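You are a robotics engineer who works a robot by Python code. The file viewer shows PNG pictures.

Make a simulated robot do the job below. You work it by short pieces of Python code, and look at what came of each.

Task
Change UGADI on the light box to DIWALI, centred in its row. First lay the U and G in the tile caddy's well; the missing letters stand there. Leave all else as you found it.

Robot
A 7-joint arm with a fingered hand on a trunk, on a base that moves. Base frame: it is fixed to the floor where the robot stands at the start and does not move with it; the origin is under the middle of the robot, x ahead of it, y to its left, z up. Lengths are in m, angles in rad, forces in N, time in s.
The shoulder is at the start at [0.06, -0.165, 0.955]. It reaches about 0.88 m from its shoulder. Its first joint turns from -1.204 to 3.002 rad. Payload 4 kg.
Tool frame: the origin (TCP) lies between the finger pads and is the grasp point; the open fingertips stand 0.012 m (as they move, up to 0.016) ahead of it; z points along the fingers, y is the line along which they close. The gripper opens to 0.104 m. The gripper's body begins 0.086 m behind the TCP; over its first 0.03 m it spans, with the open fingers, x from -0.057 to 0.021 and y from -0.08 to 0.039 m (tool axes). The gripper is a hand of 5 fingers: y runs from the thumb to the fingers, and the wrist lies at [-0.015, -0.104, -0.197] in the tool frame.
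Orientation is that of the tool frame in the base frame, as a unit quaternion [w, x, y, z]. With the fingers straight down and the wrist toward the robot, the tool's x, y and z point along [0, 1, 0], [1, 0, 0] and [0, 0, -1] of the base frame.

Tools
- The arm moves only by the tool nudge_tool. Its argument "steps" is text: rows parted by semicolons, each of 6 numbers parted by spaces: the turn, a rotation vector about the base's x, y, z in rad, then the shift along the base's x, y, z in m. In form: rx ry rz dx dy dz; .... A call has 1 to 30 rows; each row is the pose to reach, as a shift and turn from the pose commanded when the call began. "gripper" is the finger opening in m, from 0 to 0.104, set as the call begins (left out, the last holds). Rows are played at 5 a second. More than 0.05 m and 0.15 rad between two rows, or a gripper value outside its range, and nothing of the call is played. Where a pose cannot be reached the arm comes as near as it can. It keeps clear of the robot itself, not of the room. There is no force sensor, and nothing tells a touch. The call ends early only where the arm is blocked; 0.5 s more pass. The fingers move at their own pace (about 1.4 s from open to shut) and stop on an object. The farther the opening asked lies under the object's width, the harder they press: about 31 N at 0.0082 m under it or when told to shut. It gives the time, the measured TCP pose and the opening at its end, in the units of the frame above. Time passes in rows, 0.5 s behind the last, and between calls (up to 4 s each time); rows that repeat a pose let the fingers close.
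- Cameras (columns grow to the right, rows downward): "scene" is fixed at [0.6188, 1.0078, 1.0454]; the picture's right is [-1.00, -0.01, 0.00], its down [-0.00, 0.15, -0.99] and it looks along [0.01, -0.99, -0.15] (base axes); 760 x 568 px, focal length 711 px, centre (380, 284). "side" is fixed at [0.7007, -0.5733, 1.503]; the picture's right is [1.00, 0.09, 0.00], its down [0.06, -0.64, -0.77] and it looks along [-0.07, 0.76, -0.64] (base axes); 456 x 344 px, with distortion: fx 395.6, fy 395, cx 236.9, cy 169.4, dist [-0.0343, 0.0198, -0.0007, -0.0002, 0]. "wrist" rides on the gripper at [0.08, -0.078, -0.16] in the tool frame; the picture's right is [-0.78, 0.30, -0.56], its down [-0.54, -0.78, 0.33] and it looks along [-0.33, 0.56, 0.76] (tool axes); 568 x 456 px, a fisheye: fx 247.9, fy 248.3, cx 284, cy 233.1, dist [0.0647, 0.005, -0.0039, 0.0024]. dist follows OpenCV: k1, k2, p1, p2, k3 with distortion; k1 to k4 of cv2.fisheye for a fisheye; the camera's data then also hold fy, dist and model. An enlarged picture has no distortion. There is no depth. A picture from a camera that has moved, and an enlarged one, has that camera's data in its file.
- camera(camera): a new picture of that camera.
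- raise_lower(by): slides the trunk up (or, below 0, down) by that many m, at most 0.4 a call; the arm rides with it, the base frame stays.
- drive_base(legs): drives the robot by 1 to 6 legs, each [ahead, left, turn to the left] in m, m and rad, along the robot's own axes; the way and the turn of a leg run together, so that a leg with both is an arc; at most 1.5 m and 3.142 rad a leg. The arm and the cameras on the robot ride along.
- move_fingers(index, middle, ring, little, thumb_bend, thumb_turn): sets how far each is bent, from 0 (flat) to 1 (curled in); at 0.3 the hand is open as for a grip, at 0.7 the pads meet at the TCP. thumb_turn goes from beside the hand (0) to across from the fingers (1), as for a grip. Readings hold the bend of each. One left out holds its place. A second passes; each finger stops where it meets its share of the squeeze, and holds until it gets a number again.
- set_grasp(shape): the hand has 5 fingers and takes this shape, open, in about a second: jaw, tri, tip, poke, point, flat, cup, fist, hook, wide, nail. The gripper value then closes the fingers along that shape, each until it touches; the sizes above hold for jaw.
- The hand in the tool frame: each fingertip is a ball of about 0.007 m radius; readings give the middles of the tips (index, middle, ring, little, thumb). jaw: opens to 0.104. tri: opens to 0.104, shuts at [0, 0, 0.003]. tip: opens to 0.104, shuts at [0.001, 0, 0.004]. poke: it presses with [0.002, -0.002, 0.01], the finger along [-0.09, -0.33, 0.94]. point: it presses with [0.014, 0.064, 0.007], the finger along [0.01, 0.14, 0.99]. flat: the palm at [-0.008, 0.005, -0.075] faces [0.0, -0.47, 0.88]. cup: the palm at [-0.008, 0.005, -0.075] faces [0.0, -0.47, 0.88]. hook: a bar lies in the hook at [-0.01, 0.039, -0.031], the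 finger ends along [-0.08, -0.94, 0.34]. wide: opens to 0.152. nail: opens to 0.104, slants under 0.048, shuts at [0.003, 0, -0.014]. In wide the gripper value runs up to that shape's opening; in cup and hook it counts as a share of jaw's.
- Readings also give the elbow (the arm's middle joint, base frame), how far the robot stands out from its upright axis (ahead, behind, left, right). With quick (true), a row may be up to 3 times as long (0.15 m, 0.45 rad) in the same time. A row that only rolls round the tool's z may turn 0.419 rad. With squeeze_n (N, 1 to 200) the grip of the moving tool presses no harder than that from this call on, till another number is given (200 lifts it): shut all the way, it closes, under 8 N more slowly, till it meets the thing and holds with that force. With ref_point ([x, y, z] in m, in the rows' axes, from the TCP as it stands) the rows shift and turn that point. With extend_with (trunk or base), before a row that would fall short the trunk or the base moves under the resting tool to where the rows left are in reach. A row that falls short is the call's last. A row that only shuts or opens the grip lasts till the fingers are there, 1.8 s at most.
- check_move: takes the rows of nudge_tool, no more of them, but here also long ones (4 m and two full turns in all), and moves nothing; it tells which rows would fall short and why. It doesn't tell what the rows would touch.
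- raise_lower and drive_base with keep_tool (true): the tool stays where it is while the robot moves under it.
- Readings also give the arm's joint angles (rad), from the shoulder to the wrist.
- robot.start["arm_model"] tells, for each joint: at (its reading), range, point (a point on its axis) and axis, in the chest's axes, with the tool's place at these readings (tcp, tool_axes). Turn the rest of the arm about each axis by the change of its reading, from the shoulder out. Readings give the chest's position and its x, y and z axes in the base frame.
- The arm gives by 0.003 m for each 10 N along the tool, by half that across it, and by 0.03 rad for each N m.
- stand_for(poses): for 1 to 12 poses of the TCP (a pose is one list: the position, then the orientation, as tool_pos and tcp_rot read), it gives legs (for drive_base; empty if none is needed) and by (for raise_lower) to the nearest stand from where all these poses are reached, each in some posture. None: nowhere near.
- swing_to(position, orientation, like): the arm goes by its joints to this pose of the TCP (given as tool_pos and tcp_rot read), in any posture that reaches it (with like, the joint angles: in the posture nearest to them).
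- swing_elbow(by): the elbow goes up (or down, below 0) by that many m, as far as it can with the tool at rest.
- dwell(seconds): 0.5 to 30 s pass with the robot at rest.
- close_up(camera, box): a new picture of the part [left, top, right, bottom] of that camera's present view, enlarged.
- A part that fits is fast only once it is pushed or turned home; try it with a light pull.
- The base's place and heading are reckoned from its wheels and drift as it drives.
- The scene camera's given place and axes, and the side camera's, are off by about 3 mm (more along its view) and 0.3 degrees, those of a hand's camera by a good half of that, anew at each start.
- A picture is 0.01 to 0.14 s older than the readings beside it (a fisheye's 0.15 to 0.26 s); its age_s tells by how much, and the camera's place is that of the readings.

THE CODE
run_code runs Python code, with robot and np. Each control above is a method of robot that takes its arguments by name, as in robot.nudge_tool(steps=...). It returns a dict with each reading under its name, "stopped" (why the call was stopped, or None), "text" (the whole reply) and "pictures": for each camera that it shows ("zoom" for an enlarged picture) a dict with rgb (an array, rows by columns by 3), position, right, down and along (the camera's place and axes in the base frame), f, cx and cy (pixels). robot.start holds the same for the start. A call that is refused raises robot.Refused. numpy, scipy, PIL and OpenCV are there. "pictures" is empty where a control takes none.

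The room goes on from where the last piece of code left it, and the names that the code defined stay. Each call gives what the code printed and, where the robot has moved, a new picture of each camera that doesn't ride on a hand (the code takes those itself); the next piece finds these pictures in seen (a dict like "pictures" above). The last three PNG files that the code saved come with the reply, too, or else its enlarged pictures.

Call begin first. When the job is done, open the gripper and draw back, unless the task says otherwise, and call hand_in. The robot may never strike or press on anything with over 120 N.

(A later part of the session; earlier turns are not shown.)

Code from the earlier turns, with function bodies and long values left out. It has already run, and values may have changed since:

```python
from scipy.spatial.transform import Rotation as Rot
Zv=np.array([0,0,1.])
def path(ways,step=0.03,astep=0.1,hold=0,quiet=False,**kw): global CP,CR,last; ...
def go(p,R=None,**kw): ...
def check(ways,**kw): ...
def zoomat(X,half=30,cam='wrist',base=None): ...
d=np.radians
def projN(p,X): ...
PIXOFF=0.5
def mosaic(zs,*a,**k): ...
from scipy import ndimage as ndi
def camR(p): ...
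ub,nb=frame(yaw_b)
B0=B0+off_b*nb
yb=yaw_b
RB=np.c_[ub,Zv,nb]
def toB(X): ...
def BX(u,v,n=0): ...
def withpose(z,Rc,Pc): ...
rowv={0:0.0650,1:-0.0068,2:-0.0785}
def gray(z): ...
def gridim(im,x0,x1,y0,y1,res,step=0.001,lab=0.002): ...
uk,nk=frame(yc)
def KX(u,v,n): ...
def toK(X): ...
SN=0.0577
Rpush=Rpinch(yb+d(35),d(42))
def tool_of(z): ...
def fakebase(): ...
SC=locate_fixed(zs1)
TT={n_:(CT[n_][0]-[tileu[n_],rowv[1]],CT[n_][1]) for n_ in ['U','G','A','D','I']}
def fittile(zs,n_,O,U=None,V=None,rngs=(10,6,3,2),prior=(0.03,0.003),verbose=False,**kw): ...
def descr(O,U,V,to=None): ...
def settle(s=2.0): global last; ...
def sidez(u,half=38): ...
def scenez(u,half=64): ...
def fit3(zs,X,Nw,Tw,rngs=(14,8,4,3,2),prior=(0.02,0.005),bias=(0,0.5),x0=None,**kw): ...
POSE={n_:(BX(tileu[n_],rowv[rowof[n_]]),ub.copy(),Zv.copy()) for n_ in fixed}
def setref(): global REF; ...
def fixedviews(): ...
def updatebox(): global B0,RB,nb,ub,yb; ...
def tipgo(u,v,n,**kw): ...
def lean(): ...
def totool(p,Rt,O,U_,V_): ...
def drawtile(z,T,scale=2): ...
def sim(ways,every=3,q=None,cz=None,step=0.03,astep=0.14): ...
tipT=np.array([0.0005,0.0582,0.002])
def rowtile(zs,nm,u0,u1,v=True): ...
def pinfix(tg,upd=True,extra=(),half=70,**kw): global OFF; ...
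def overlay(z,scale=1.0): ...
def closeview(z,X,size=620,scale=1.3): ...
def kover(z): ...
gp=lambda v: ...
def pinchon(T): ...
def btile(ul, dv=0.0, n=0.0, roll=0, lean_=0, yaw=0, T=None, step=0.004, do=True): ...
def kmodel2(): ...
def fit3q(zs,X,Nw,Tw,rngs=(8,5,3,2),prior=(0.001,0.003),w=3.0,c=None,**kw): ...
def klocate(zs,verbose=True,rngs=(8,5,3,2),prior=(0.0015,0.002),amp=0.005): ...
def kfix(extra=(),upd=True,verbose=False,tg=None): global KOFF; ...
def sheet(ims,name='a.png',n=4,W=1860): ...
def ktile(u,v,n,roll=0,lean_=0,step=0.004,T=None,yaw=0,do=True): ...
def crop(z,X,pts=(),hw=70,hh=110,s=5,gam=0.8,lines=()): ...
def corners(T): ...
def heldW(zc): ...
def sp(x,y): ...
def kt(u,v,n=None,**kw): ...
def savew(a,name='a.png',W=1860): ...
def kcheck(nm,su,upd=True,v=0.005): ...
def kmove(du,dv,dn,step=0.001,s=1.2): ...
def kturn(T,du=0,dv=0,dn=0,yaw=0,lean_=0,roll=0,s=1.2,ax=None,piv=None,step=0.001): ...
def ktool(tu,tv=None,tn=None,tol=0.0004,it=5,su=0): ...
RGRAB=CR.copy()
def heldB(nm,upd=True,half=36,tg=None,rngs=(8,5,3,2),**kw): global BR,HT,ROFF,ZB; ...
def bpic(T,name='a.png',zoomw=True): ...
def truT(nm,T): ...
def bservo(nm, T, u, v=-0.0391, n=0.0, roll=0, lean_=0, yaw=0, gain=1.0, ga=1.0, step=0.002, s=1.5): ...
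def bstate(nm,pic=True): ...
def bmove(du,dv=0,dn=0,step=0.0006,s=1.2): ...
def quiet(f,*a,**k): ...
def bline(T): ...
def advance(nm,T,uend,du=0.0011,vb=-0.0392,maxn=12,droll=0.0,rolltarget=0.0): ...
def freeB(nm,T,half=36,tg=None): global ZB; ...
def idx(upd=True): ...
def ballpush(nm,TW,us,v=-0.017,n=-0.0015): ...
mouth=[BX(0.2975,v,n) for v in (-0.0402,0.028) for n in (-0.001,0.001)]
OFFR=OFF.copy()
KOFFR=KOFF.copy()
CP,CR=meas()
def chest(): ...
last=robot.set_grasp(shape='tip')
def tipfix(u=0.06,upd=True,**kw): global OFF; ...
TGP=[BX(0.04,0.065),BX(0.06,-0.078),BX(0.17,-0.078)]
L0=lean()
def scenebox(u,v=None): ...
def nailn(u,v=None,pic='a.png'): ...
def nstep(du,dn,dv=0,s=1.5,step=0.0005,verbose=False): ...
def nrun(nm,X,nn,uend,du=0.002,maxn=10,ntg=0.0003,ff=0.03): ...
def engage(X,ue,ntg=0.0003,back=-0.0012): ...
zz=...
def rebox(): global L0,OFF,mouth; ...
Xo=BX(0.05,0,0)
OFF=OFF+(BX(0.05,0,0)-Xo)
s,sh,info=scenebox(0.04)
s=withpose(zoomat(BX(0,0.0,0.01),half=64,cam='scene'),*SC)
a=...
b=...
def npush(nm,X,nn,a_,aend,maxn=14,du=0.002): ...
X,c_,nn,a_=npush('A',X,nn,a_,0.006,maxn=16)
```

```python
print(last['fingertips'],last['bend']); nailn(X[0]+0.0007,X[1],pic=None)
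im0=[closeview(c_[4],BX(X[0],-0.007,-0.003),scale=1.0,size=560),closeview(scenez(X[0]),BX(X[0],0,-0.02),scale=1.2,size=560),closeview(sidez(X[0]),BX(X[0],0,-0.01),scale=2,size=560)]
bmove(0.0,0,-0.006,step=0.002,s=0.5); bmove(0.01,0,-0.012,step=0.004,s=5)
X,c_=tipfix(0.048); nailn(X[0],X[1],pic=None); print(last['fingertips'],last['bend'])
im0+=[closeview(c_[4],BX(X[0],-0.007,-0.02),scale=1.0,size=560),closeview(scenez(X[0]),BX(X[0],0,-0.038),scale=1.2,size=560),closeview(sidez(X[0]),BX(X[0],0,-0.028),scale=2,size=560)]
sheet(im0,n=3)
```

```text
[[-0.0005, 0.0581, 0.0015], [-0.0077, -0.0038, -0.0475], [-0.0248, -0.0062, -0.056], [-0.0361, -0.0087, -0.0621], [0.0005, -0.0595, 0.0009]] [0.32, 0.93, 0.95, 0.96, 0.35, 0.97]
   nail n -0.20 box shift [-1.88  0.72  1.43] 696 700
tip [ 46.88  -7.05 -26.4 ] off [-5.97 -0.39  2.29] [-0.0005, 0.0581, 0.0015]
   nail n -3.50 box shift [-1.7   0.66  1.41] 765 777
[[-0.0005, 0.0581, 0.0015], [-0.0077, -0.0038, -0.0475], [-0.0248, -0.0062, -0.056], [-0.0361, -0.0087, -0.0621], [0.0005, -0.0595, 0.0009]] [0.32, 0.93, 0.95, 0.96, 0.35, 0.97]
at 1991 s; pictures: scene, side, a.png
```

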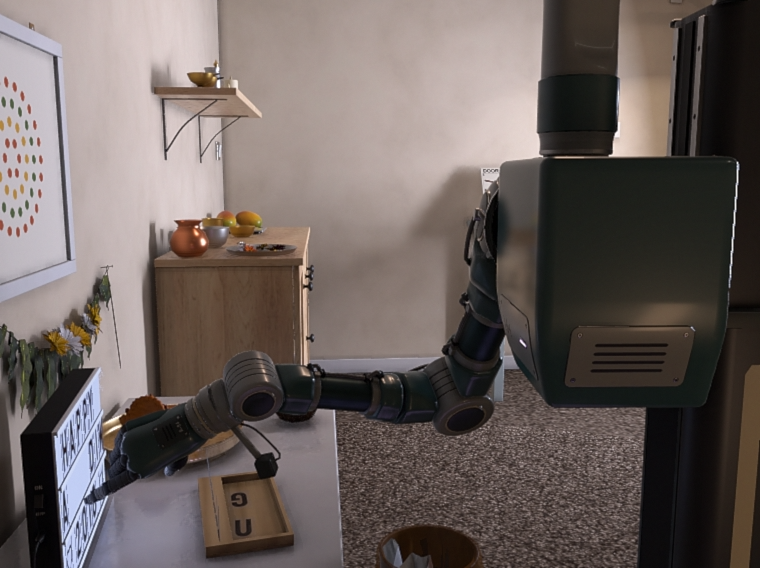

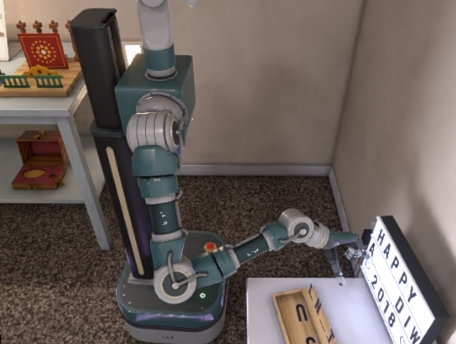

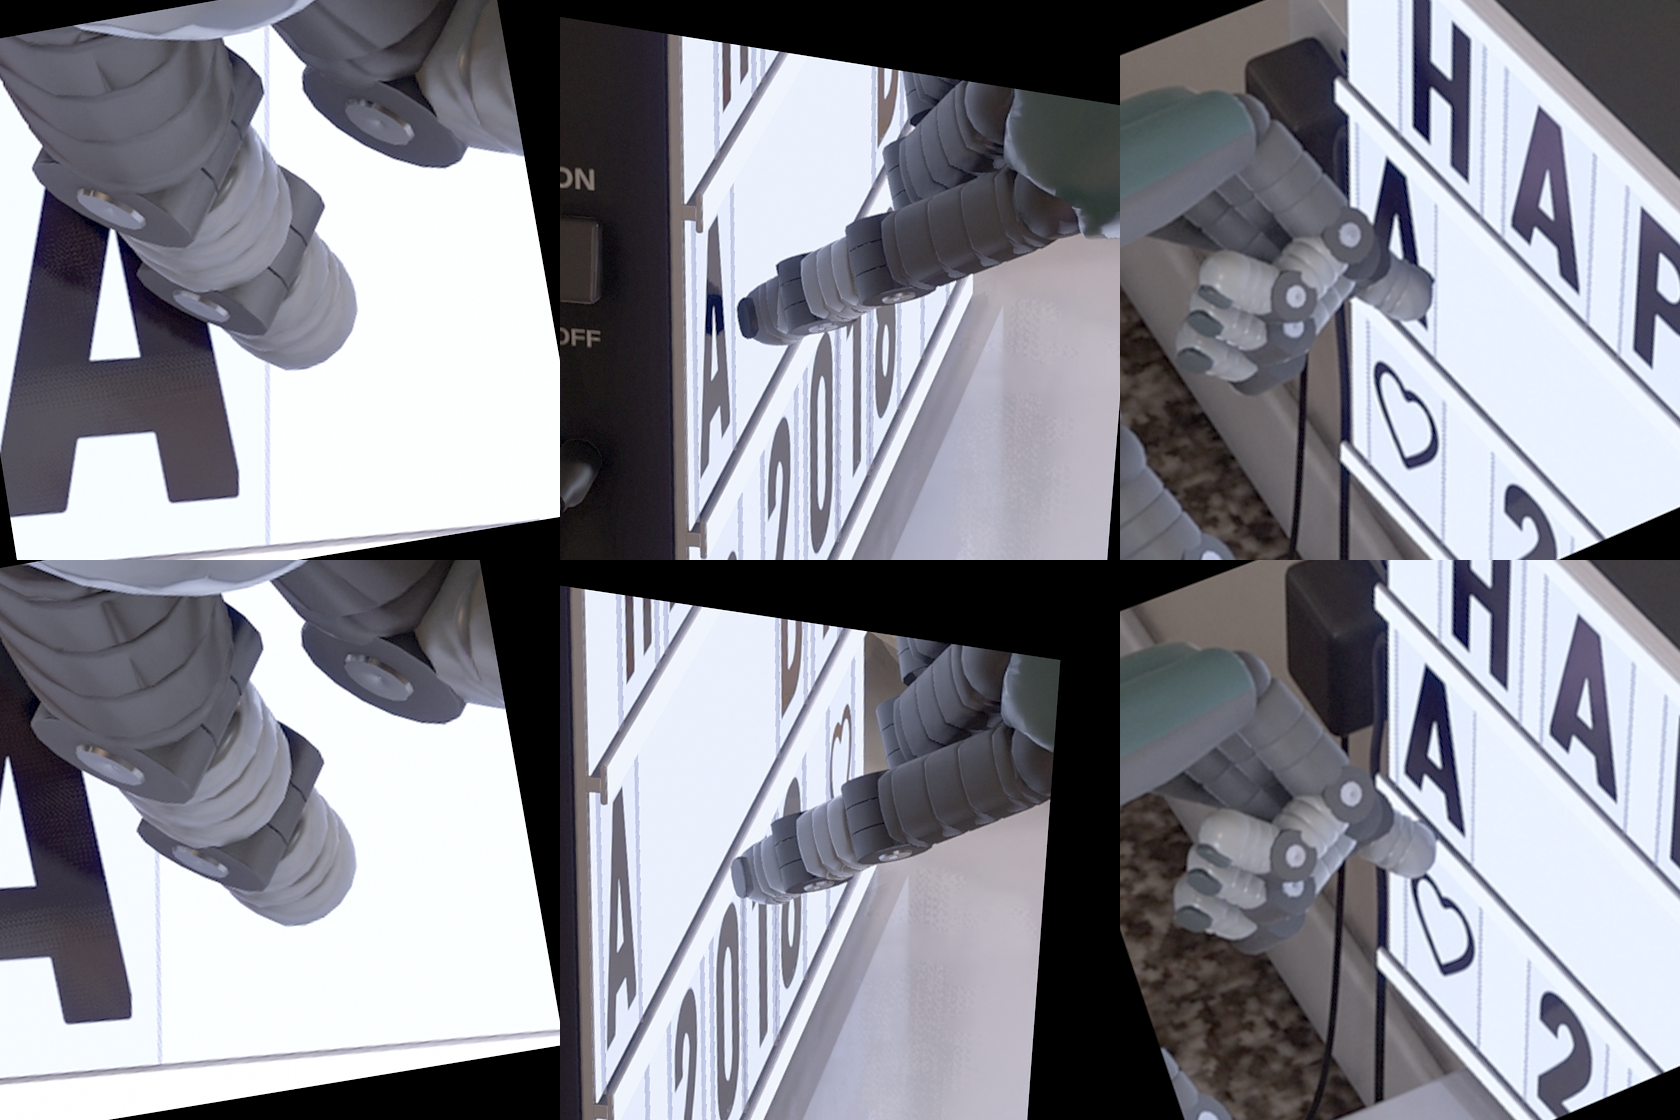

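```python
go(CP+0.06*ub-0.07*nb+0.10*Zv,step=0.015,quiet=True)
go(CP,gripper=0.05,hold=5,quiet=True); settle(1); last=robot.set_grasp(shape='tip'); go(CP,gripper=0.104,hold=5,quiet=True,squeeze_n=3); settle(5); print(last['fingertips'][0],last['bend'])
Xo=BX(0.05,0,0); zs=rebox()
Rpush0=Rpush.copy(); Rpush=Rot.from_rotvec([0,0,d(19)]).as_matrix()@Rpush0; print((RB.T@Rpush).round(2))
ways=[(BX(0.06,0.03,-0.07)-Rpush@tipT-OFF,Rpush),(BX(0.05,-0.0075,-0.025)-Rpush@tipT-OFF,Rpush)]; sim(ways,every=2)
path(ways[:1],step=0.015,astep=0.06); settle(1.5); X,c_=tipfix(0.06,rngs=(18,12,8,5,3,2))
tipgo(0.05,-0.0075,-0.02,step=0.008); settle(2); X,c_=tipfix(0.05)
print([(toB(tool_of(c_[0])[0]+tool_of(c_[0])[1]@np.array(f_))*1e3).round(0) for f_ in last['fingertips']])
s,sh,info=scenebox(0.05); print(sh*1e3)
sheet([closeview(c_[4],BX(*X),scale=1.0,size=600),closeview(s,BX(*X),scale=1.2,size=600),closeview(sidez(X[0]),BX(*X),scale=2,size=600),crop(s,BX(*X),[[BX(*X)]],hw=50,hh=50,s=6)]+[overlay(z) for z in c_[:4]],n=4)
```

```text
[-0.0004, 0.0576, 0.003] [0.3, 0.93, 0.95, 0.96, 0.3, 0.97]
rigid 5554 5589 0.2 [ 1.28  0.02 -7.11  1.02  0.53  0.06]
box origin [1017.27  183.17  625.  ] yaw 12.049 resid 0.21
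ends moved [array([-0.31,  0.  ,  2.04]), array([-0.31,  0.  , -0.1 ])]
L0 0.03
[[-0.38 -0.82  0.42]
 [-0.74  0.   -0.67]
 [-0.55  0.57  0.61]]
0 [-0.02  0.95 -0.11  2.13  0.57 -0.85 -0.6 ] el [ 0.46 -0.13  0.78] wr [0.74 0.02 0.84]
2 [ 0.09  1.   -0.32  1.97  0.8  -0.62 -0.87] el [ 0.48 -0.14  0.8 ] wr [0.77 0.01 0.8 ]
4 [ 0.24  0.85 -0.44  1.78  0.77 -0.61 -0.96] el [ 0.52 -0.1   0.76] wr [0.81 0.03 0.76]
at [0.9367 0.0497 0.6561] err mm [-0.1 -0.6 -1. ] rot [-0.003 -0.    -0.003] gap 0.1033 q [0.073, 0.981, -0.291, 1.972, 0.787, -0.635, -0.883] chest z 0.985
tip [ 61.5   29.05 -68.83] off [-4.48 -1.34  3.42] [-0.0004, 0.0576, 0.003]
at [0.9829 0.0716 0.6215] err mm [ 0.7 -0.2  0.9] rot [-0.003  0.     0.003] gap 0.1033 q [0.243, 0.833, -0.431, 1.778, 0.771, -0.621, -0.981] chest z 0.985
tip [ 48.99  -6.58 -19.7 ] off [-5.49 -0.43  3.72] [-0.0004, 0.0576, 0.003]
[array([ 50.,  -7., -19.]), array([ 83.,  33., -80.]), array([ 89.,  52., -78.]), array([ 91.,  64., -76.]), array([147.,  -6., -86.])]
[-1.5832  0.7376 -0.3595]
at 2013 s; pictures: scene, side, a.png
```

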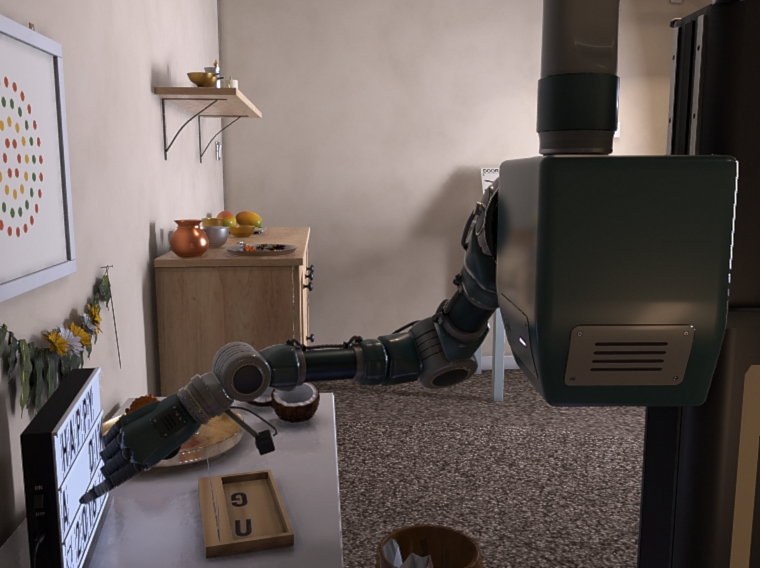

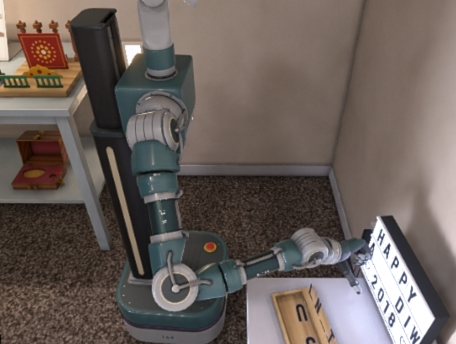

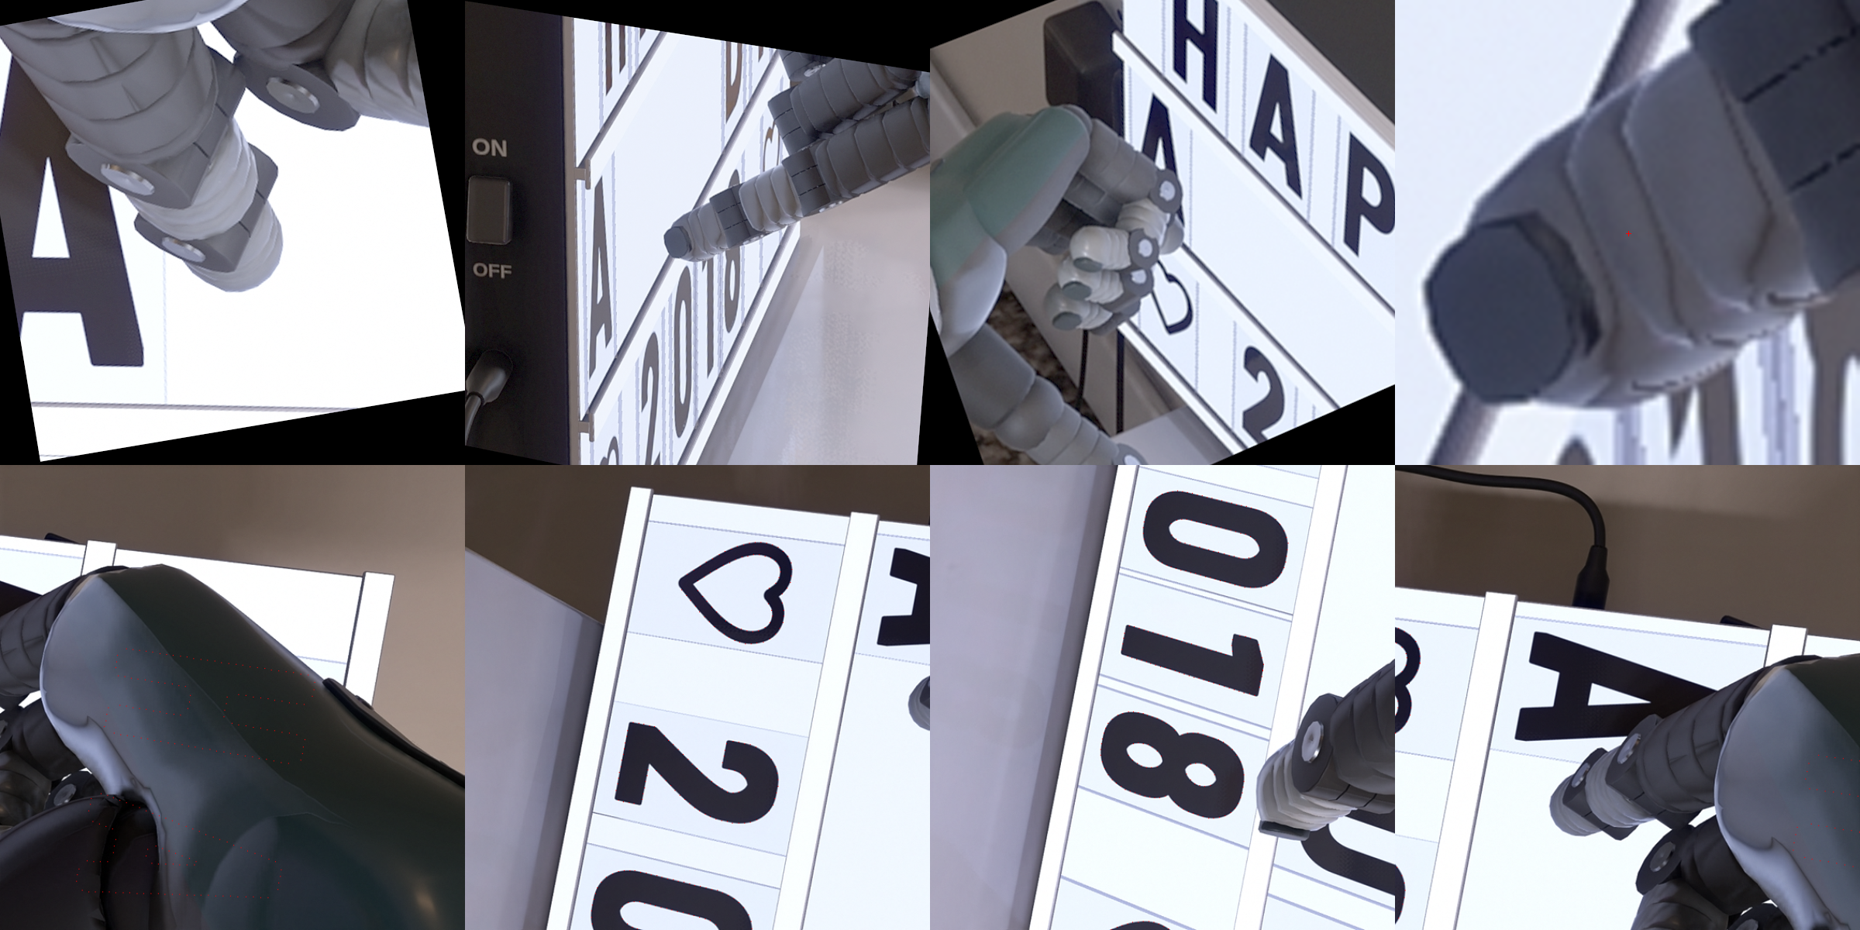

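```python
NU=-0.001
def nstep(du,dn,dv=0,s=1.5,step=0.0005):
    bmove(du,dv,dn,step=step,s=s)
    X,c_=quiet(tipfix,toB(CP+CR@tipT+OFF)[0]); nn=quiet(nailn,X[0]+NU,X[1])
    print('tip',(X*1e3).round(2),'nail n %.2f'%(nn*1e3),'off',(OFF@RB*1e3).round(2),'finger',last['fingertips'][0][1],end=' '); return X,c_,nn
def npush(nm,X,nn,a_,aend,maxn=14,du=0.002,g0=0.001):
    f0=list(last['fingertips'][0])
    for k in range(maxn):
        if a_<=aend+0.0005: break
        gap=X[0]-a_-0.017-g0; dv=float(np.clip(0.3*(-0.0075-X[1]),-0.0003,0.0003))
        if gap<-0.0018: print('riding'); break
        if nn<-0.00015:
            if gap<-0.0004: X,c_,nn=nstep(0.0012-gap,0,dv)
            else: X,c_,nn=nstep(-0.001 if gap>0.003 else 0,min(0.0005 if nn>-0.002 else 0.001,0.45*(0.0003-nn)),dv)
        else:
            st=min(du,a_-aend+max(gap,0)*0.7); X,c_,nn=nstep(-st,float(np.clip(0.3*(0.0003-nn),-0.0001,0.00012))+0.02*st,dv,step=0.001)
        a_=quiet(rowtile,c_[3:4],nm,max(-0.004,min(a_,X[0]-0.019)-0.006),a_+0.004); print('  %s %.2f gap %.2f'%(nm,a_*1e3,(X[0]-a_-0.017)*1e3))
        if list(last['fingertips'][0])!=f0: print('finger moved'); break
    return X,c_,nn,a_
TGP=[BX(0.12,-0.078),BX(0.045,-0.078),BX(0.2,-0.06)]
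a_=rowtile(c_[3:4],'A',0.012,0.03)
X,c_,nn=nstep(-0.004,0.0075,-0.0005,step=0.002); print()
X,c_,nn,a_=npush('A',X,nn,a_,0.006,maxn=14)
```

```text
A c [20.46 -7.12  0.89] roll -0.03 yaw 0.20 lean 0.13 148 149
tip [ 44.61  -7.31 -12.95] nail n -3.50 off [-5.88 -0.65  2.97] finger 0.0576 
tip [ 43.18  -7.95 -12.14] nail n -3.10 off [-6.3  -1.24  2.78] finger 0.0576   A 20.52 gap 5.66
tip [ 42.11  -7.54 -10.47] nail n -1.35 off [-6.37 -0.96  3.45] finger 0.0576   A 20.54 gap 4.57
tip [41.66 -8.12 -9.83] nail n -0.85 off [-5.82 -1.56  3.59] finger 0.0576   A 20.43 gap 4.23
tip [41.43 -7.76 -9.04] nail n -0.15 off [-5.05 -1.38  3.87] finger 0.0576   A 20.41 gap 4.02
tip [39.02 -7.89 -9.96] nail n -1.00 off [-5.46 -1.59  2.8 ] finger 0.0576   A 20.18 gap 1.85
tip [38.43 -7.08 -9.49] nail n -0.70 off [-6.05 -0.89  2.77] finger 0.0576   A 20.20 gap 1.23
tip [38.49 -6.99 -9.58] nail n -0.65 off [-5.99 -0.67  2.23] finger 0.0576   A 20.25 gap 1.24
tip [38.29 -6.76 -9.15] nail n -0.35 off [-6.19 -0.3   2.23] finger 0.0587   A 20.18 gap 1.11
finger moved
at 2034 s; pictures: scene, side, a.png
```

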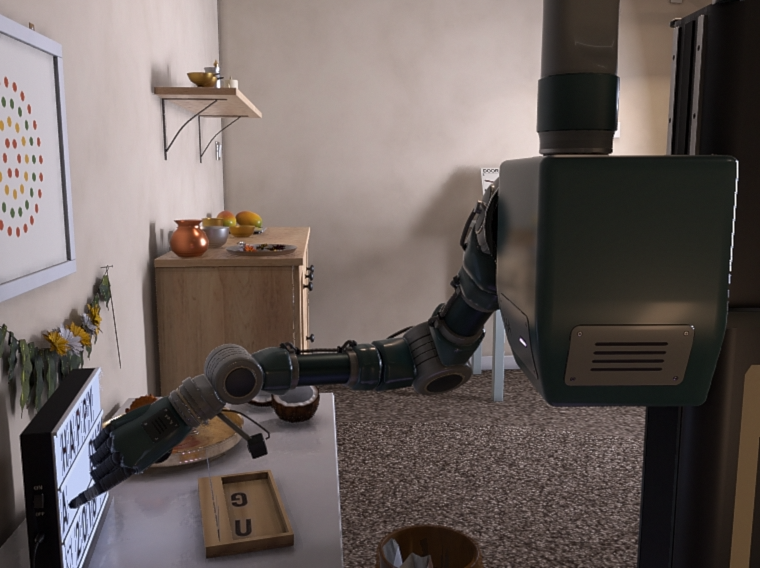

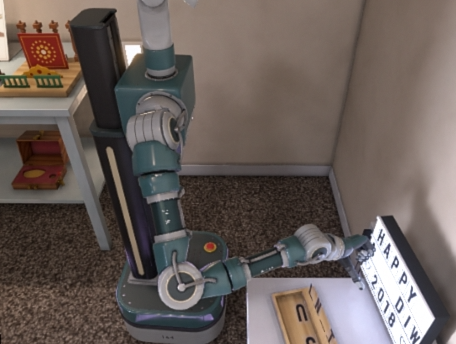

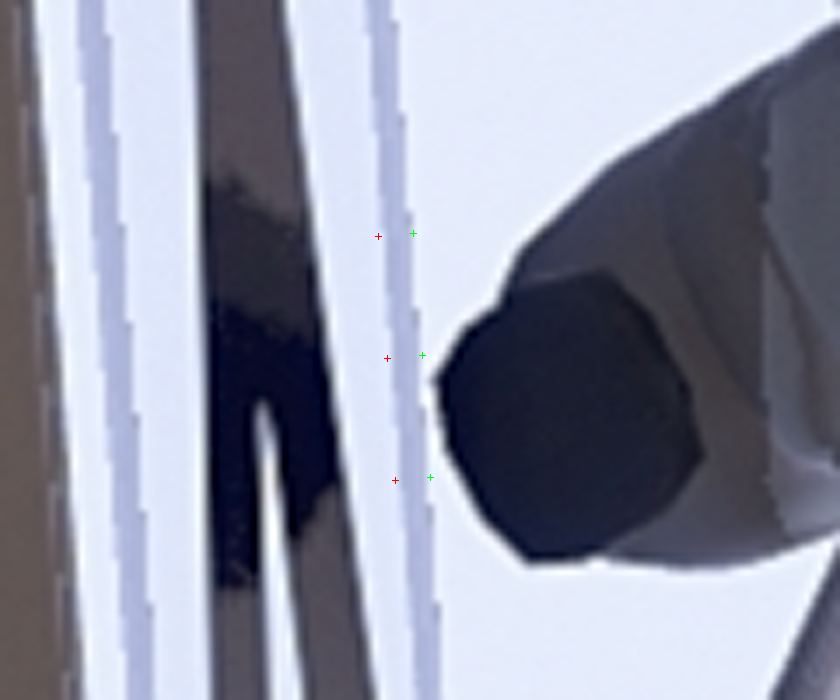

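```python
def nailn(u,v=None,pic='a.png'):
    global BSH
    v=rowv[1] if v is None else v
    s,sh,info=scenebox(u,v); g=gray(s); ns=np.arange(-0.0035,0.002,0.00005); best_=[]
    vd=(BX(u,v,0)-s['position'])@RB; BSH=sh[2]-sh[0]*vd[2]/vd[0]
    for vv in np.arange(v-0.005,v+0.0021,0.0005):
        q=projN(s,np.array([BX(u,vv,n) for n in ns]))-PIXOFF; val=ndi.map_coordinates(g,[q[:,1],q[:,0]],order=1)
        k=np.nonzero(val>125)[0]; best_.append(ns[k[0]] if len(k) else 0.002)
    if pic: savew(crop(s,BX(u,v,0),[[BX(u,v+a,0.001) for a in (-0.004,0,0.004)],[BX(u,v+a,0.0) for a in (-0.004,0,0.004)]],hw=60,hh=50,s=7),pic)
    r=np.sort(best_)[-3]; print('   nail n %.2f'%(r*1e3),'box shift %.2f'%(BSH*1e3),info['n'],info['of']); return r
def nstep(du,dn,dv=0,s=1.5,step=0.0005):
    bmove(du,dv,dn,step=step,s=s)
    X,c_=quiet(tipfix,toB(CP+CR@tipT+OFF)[0]); nn=quiet(nailn,X[0]+NU,X[1])
    print('tip',(X*1e3).round(2),'nail n %.2f'%(nn*1e3),'box %.2f'%(BSH*1e3),'off',(OFF@RB*1e3).round(2),'finger',last['fingertips'][0][1],end=' '); return X,c_,nn
nailn(X[0]+NU,X[1])
for du,dn in ((-0.002,-0.0003),(-0.002,0)):
    X,c_,nn=nstep(du,dn,step=0.001); a_=quiet(rowtile,c_[3:4],'A',a_-0.008,a_+0.004); print('  A %.2f gap %.2f'%(a_*1e3,(X[0]-a_-0.017)*1e3))
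    if X[0]-a_-0.017<-0.001: break
```

```text
nail n -0.35 box shift 0.31 710 713
tip [35.91 -7.12 -9.45] nail n -2.90 box 0.47 off [-6.57 -0.66  2.23] finger 0.0536   A 20.21 gap -1.29
at 2036 s; pictures: scene, side, a.png
```

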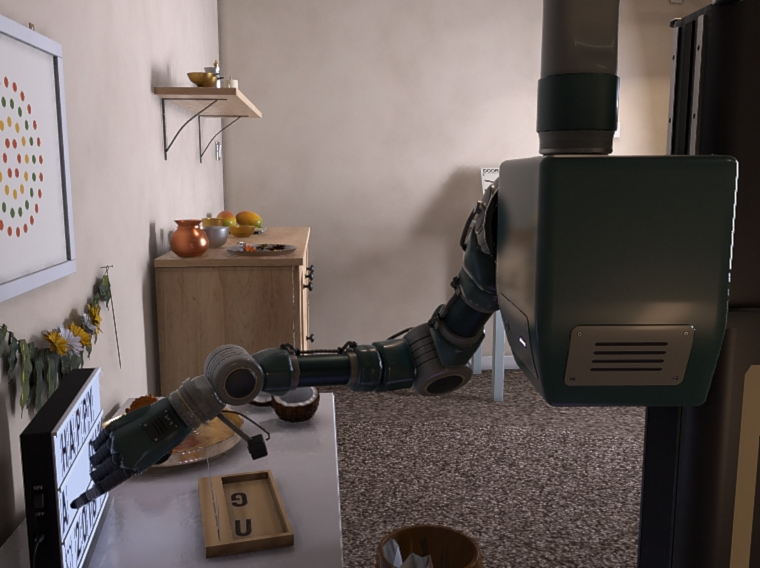

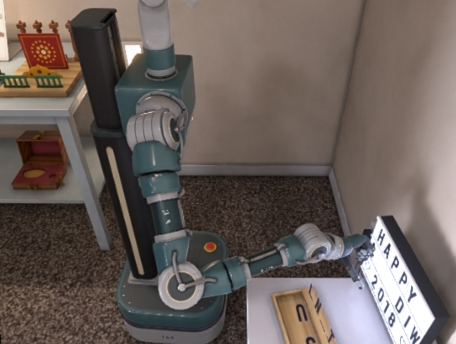

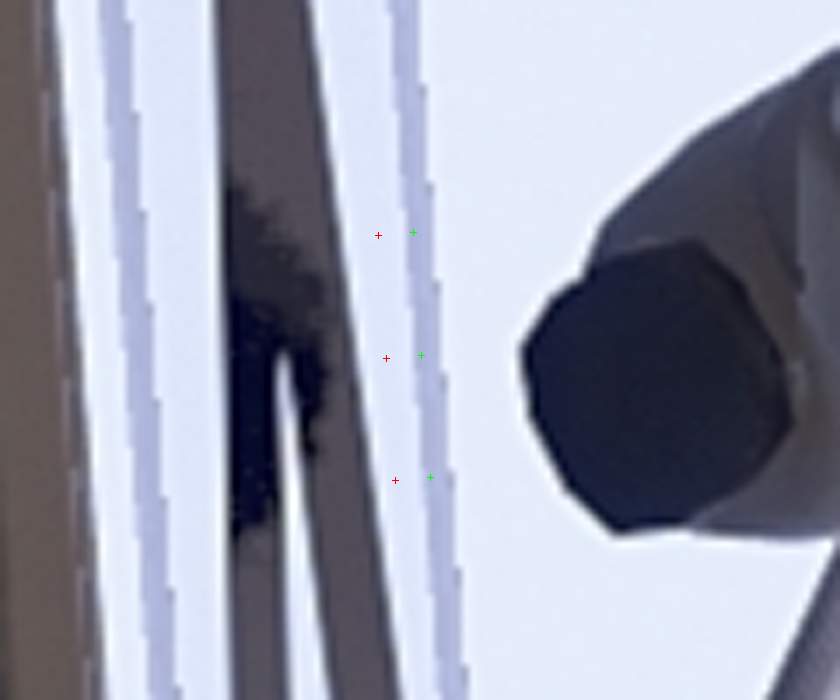

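```python
bmove(0.0,0,-0.006,step=0.002,s=0.5); go(CP+0.07*ub-0.08*nb+0.10*Zv,step=0.015,quiet=True)
go(CP,gripper=0.012,hold=8,quiet=True,squeeze_n=3); settle(1)
zs=rebox()
print('OFF',OFF,'OFFR',OFFR,'KOFFR',KOFFR)
KOFF=OFF+(KOFFR-OFFR)*0.5
SL=-0.0897
ways=[(KX(SL+0.01,0.16,0.04)-KOFF,RGRAB),(KX(SL+0.01,0.095,SN-0.001)-KOFF,RGRAB),(KX(SL+0.01,0.04,SN-0.001)-KOFF,RGRAB)]; sim(ways,every=2); print(check(ways))
```

```text
rigid 5584 5612 0.2 [ 1.33 -0.08 -1.55  0.24  0.14  0.04]
box origin [1017.71  183.34  625.  ] yaw 11.961 resid 0.21
ends moved [array([-0.08,  0.  ,  0.46]), array([-0.08,  0.  , -0.  ])]
L0 0.07
OFF [ 0.0008  0.0069 -0.0007] OFFR [ 0.0036  0.0074 -0.0016] KOFFR [ 0.0033  0.0057 -0.0002]
0 [-0.05  1.24 -0.11  2.04  1.06 -0.61 -0.77] el [ 0.46 -0.18  0.87] wr [ 0.75 -0.04  0.87]
2 [-0.07  1.2  -0.05  2.05  1.08 -0.71 -0.54] el [ 0.46 -0.17  0.86] wr [ 0.75 -0.04  0.87]
4 [-0.09  1.16  0.    2.05  1.12 -0.79 -0.32] el [ 0.46 -0.17  0.85] wr [ 0.75 -0.04  0.87]
6 [-0.12  1.13  0.06  2.05  1.17 -0.86 -0.12] el [ 0.45 -0.16  0.84] wr [ 0.75 -0.05  0.87]
8 [-0.17  1.09  0.11  2.04  1.23 -0.91  0.07] el [ 0.44 -0.16  0.83] wr [ 0.74 -0.06  0.87]
10 [-0.22  1.05  0.17  2.03  1.29 -0.96  0.25] el [ 0.43 -0.15  0.82] wr [ 0.74 -0.07  0.86]
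12 [-0.16  0.99  0.05  1.94  1.24 -0.9   0.19] el [ 0.44 -0.14  0.8 ] wr [ 0.75 -0.06  0.81]
14 [-0.14  0.92 -0.03  1.84  1.21 -0.83  0.1 ] el [ 0.44 -0.12  0.78] wr [ 0.75 -0.06  0.76]
15 [-0.13  0.88 -0.07  1.78  1.2  -0.79  0.04] el [ 0.44 -0.12  0.77] wr [ 0.75 -0.06  0.74]
every row is in reach
fingertips at the last pose, as now bent (base frame): [[0.869, 0.045, 0.564], [0.853, 0.015, 0.607], [0.853, -0.004, 0.609], [0.853, -0.016, 0.61], [0.842, 0.04, 0.563]]
at 2045 s; pictures: scene, side, 3038_zoom.png, 3039_zoom.png, 3040_zoom.png
```

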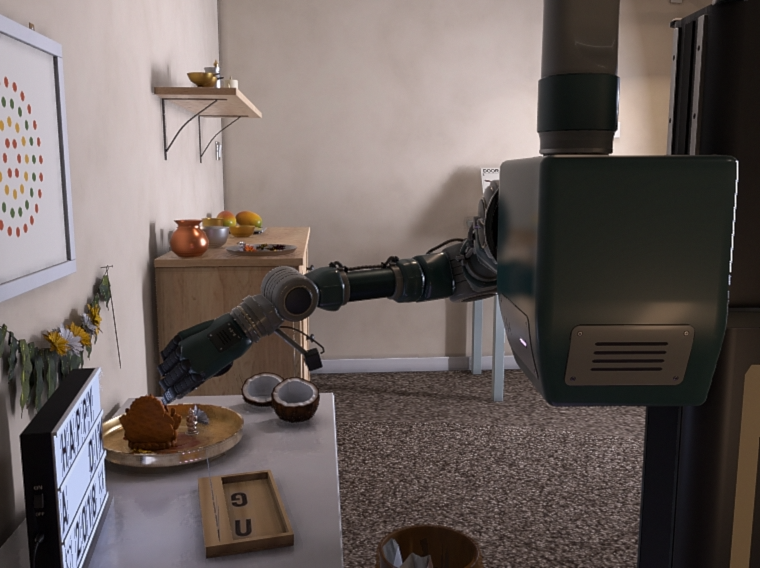

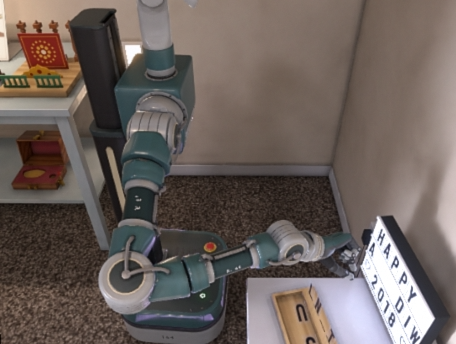

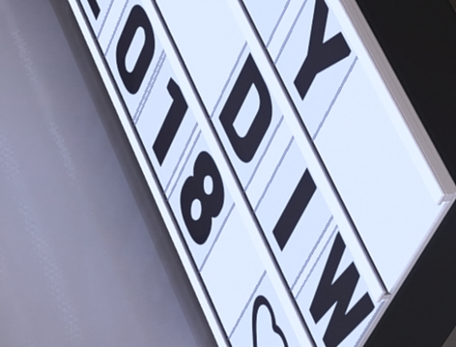

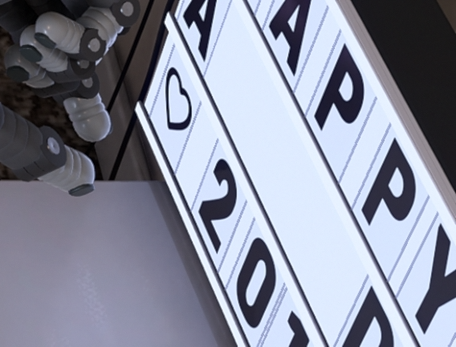

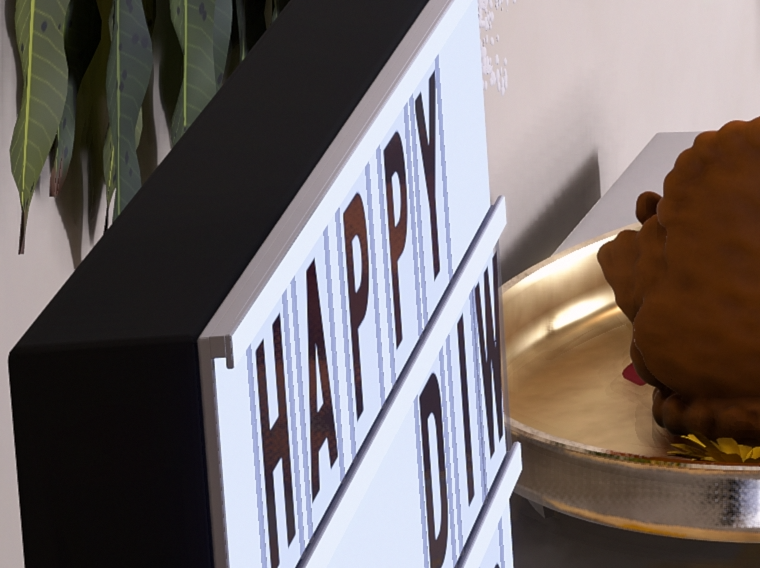

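```python
path(ways[:2],step=0.02,astep=0.08); settle(2)
TGK=[(KX(-0.07,0.0,SN-0.01),50),(KX(0.0,0,-0.005),70),(KX(-0.08,0,-0.01),60),(KX(0.05,0,-0.02),60)]
p,Rt,zc=kfix(tg=TGK,verbose=True,extra=[(KX(SL,0.025,SN),34)]); p,Rt,zc=kfix(tg=TGK,verbose=True,extra=[(KX(SL,0.025,SN),34)])
def standing(nm,z,su,T0=None):
    best_=None
    for ln in (-4,0,4):
        Rm=Rot.from_rotvec(-d(ln)*uk).as_matrix(); V_=Rm@Zv; O=KX(su,-0.0065,SN)+0.0266*V_
        try: r=fittile([z],nm,O,uk,V_,rngs=(14,8,5,3,2),prior=(0.02,0.001),mincon=12,ratio=0.85)
        except RuntimeError: continue
        if best_ is None or r[3]['n']>best_[3]['n']: best_=r
    print(nm,descr(*best_[:3],toK),best_[3]['n'],best_[3]['of']); return best_[:3]
TS=standing('L',zc[0],SL)
sheet([kover(z) for z in zc]+[drawtile(zc[0],totool(p,Rt,*TS),1)],n=3)
```

```text
at [0.8565 0.0391 0.6215] err mm [ 0.5 -1.7 -0.2] rot [ 0.001 -0.     0.002] gap 0.012 q [-0.138, 0.97, -0.009, 1.894, 1.225, -0.855, 0.154] chest z 0.9849
kfit 271 292 0.16 coarse [-2.6  1.8 -0. ] x [ 0.54  0.01 -1.08  0.03 -0.26  0.95] sd [1.14 1.47 0.29 0.02 0.03 0.11]
tool K [-79.19  95.21  58.03] rot [-0.1  1.6  5.3] n 271 292 0.16 KOFF [2.1 5.9 0.3]
kfit 269 289 0.15 coarse [-0.9  1.3 -0. ] x [ 0.34 -0.08 -1.23 -0.28  0.13  1.16] sd [1.15 1.47 0.29 0.02 0.03 0.11]
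tool K [-79.19  95.22  58.03] rot [0.1 1.7 5.4] n 269 289 0.15 KOFF [2.1 5.9 0.3]
L c [-90.8   29.89  54.68] roll 0.12 yaw -0.00 lean -1.02 209 213
at 2052 s; pictures: scene, side, a.png
```

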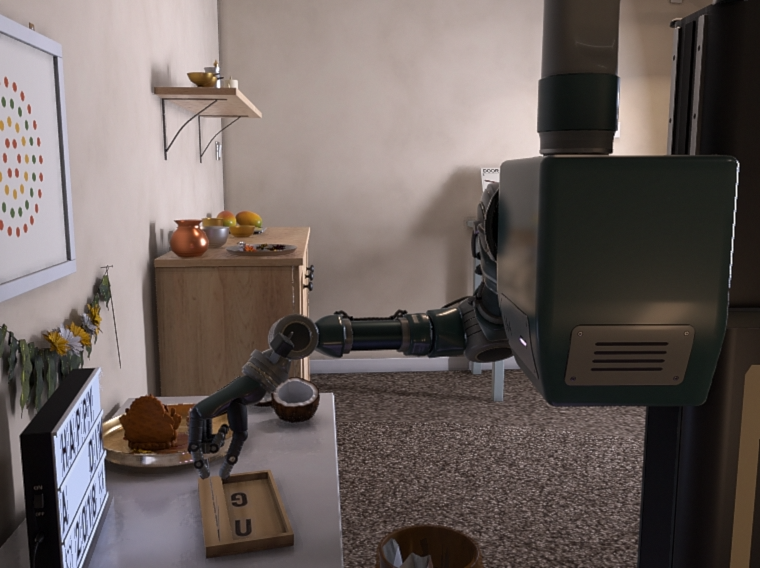

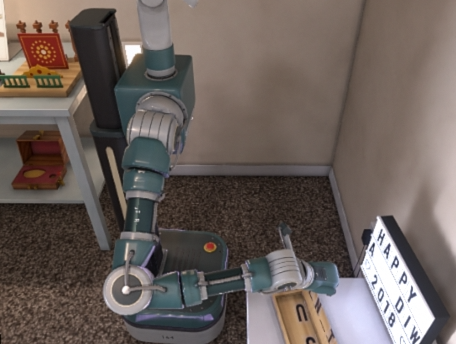

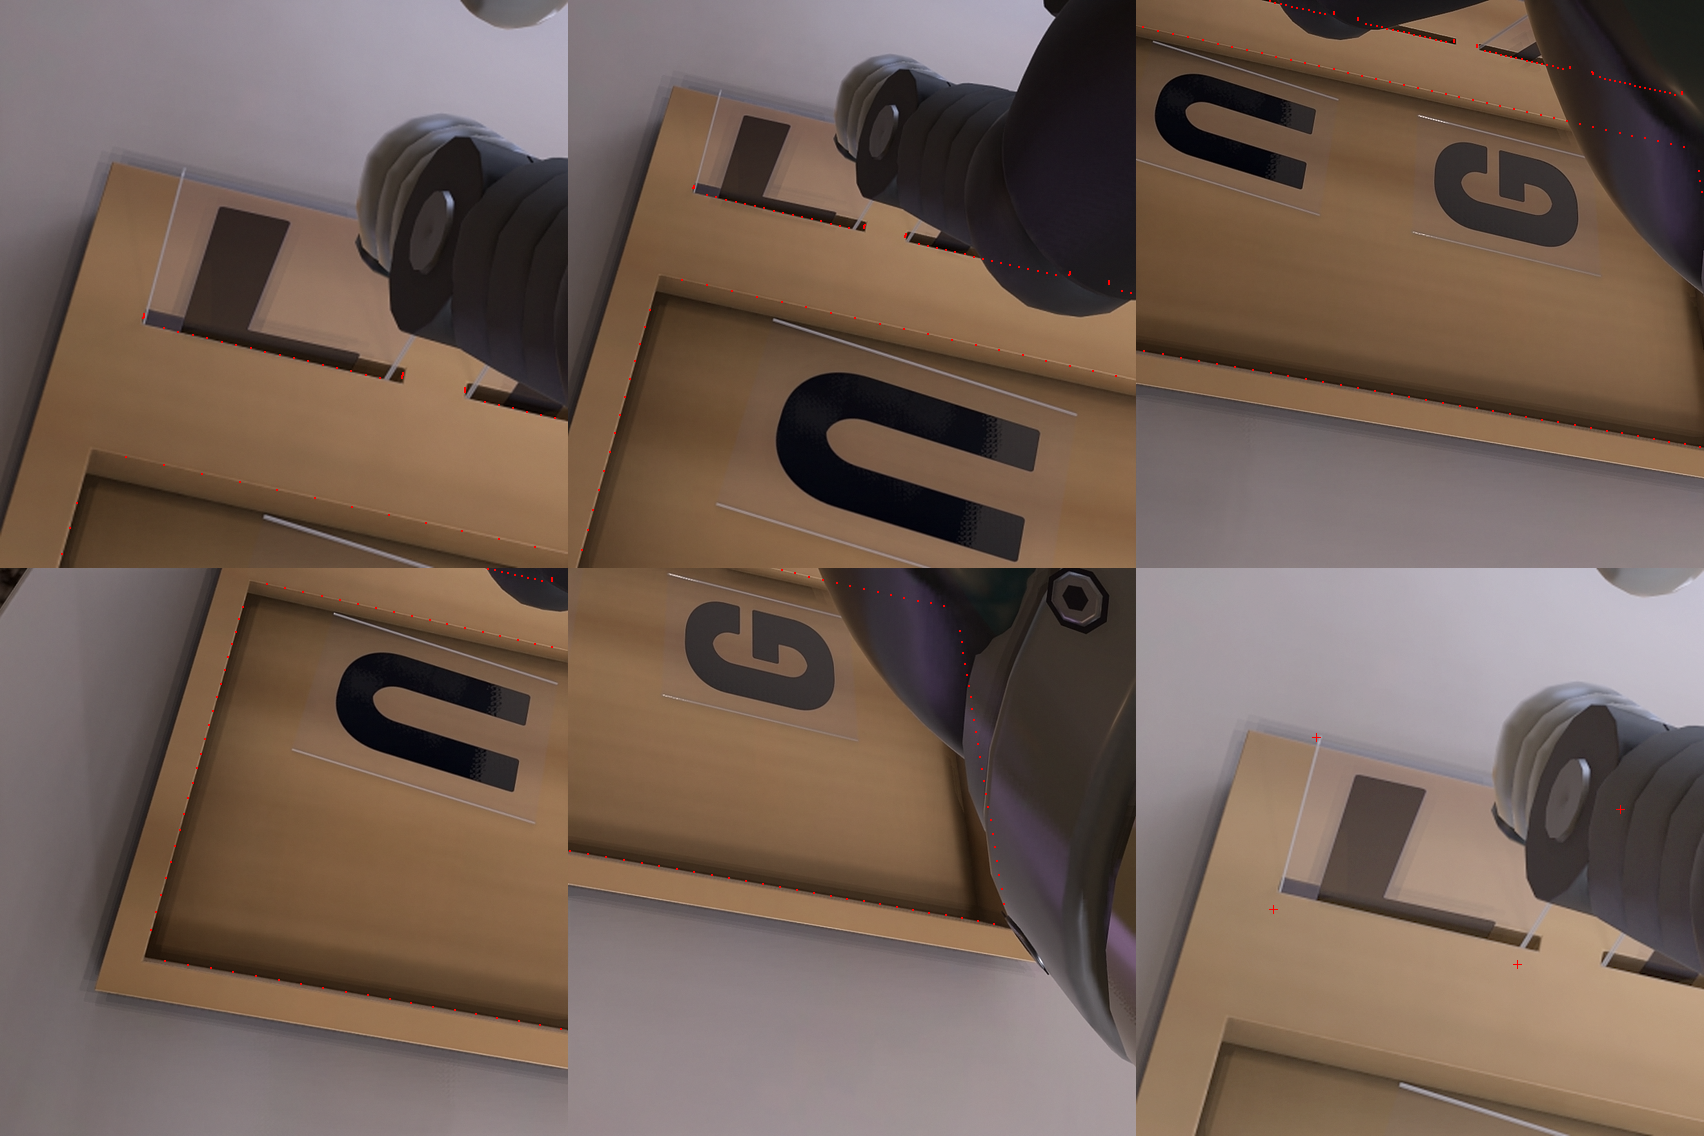

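```python
for k in 'LWAI': P_=TT[k][0]; print(k,(P_.min(0)*1e3).round(2),(P_.max(0)*1e3).round(2))
go(KX(SL+0.009,0.065,0.0555)-KOFF,step=0.008,quiet=True); settle(1.2); p,Rt,zc=kfix(tg=TGK)
go(KX(SL+0.009,0.040,0.0555)-KOFF,step=0.005,quiet=True); settle(1.5); p,Rt,zc=kfix(tg=TGK,extra=[(KX(SL,0.025,SN),34)])
f=np.array(last['fingertips']); print('tips',[(toK(p+Rt@f[i])*1e3).round(1) for i in range(5)])
s=withpose(zoomat(KX(SL,0.03,SN),half=64,cam='scene'),*SC)
sheet([closeview(zc[0],KX(SL+0.005,0.025,SN)),crop(s,KX(SL,0.03,SN),hw=130,hh=130,s=3)])
```

```text
L [-11.95 -25.3 ] [11.95 25.3 ]
W [-15.32 -16.4 ] [15.32 25.56]
A [-13.74 -25.3 ] [13.73 25.32]
I [ -4.42 -25.27] [ 4.46 25.34]
tool K [-81.06  65.79  55.04] rot [ 1.4 -1.5  5. ] n 154 164 0.17 KOFF [1.5 6.1 1.1]
tool K [-80.91  40.14  55.62] rot [0.1 0.3 4.9] n 109 110 0.13 KOFF [1.6 6.4 1.2]
tips [array([-81.6,  37.3,  68.8]), array([-57.1,  79.9,  45.7]), array([-38.8,  82.1,  40.1]), array([-27.1,  83.4,  37. ]), array([-83.5,  36.4,  42.6])]
at 2057 s; pictures: scene, side, a.png
```

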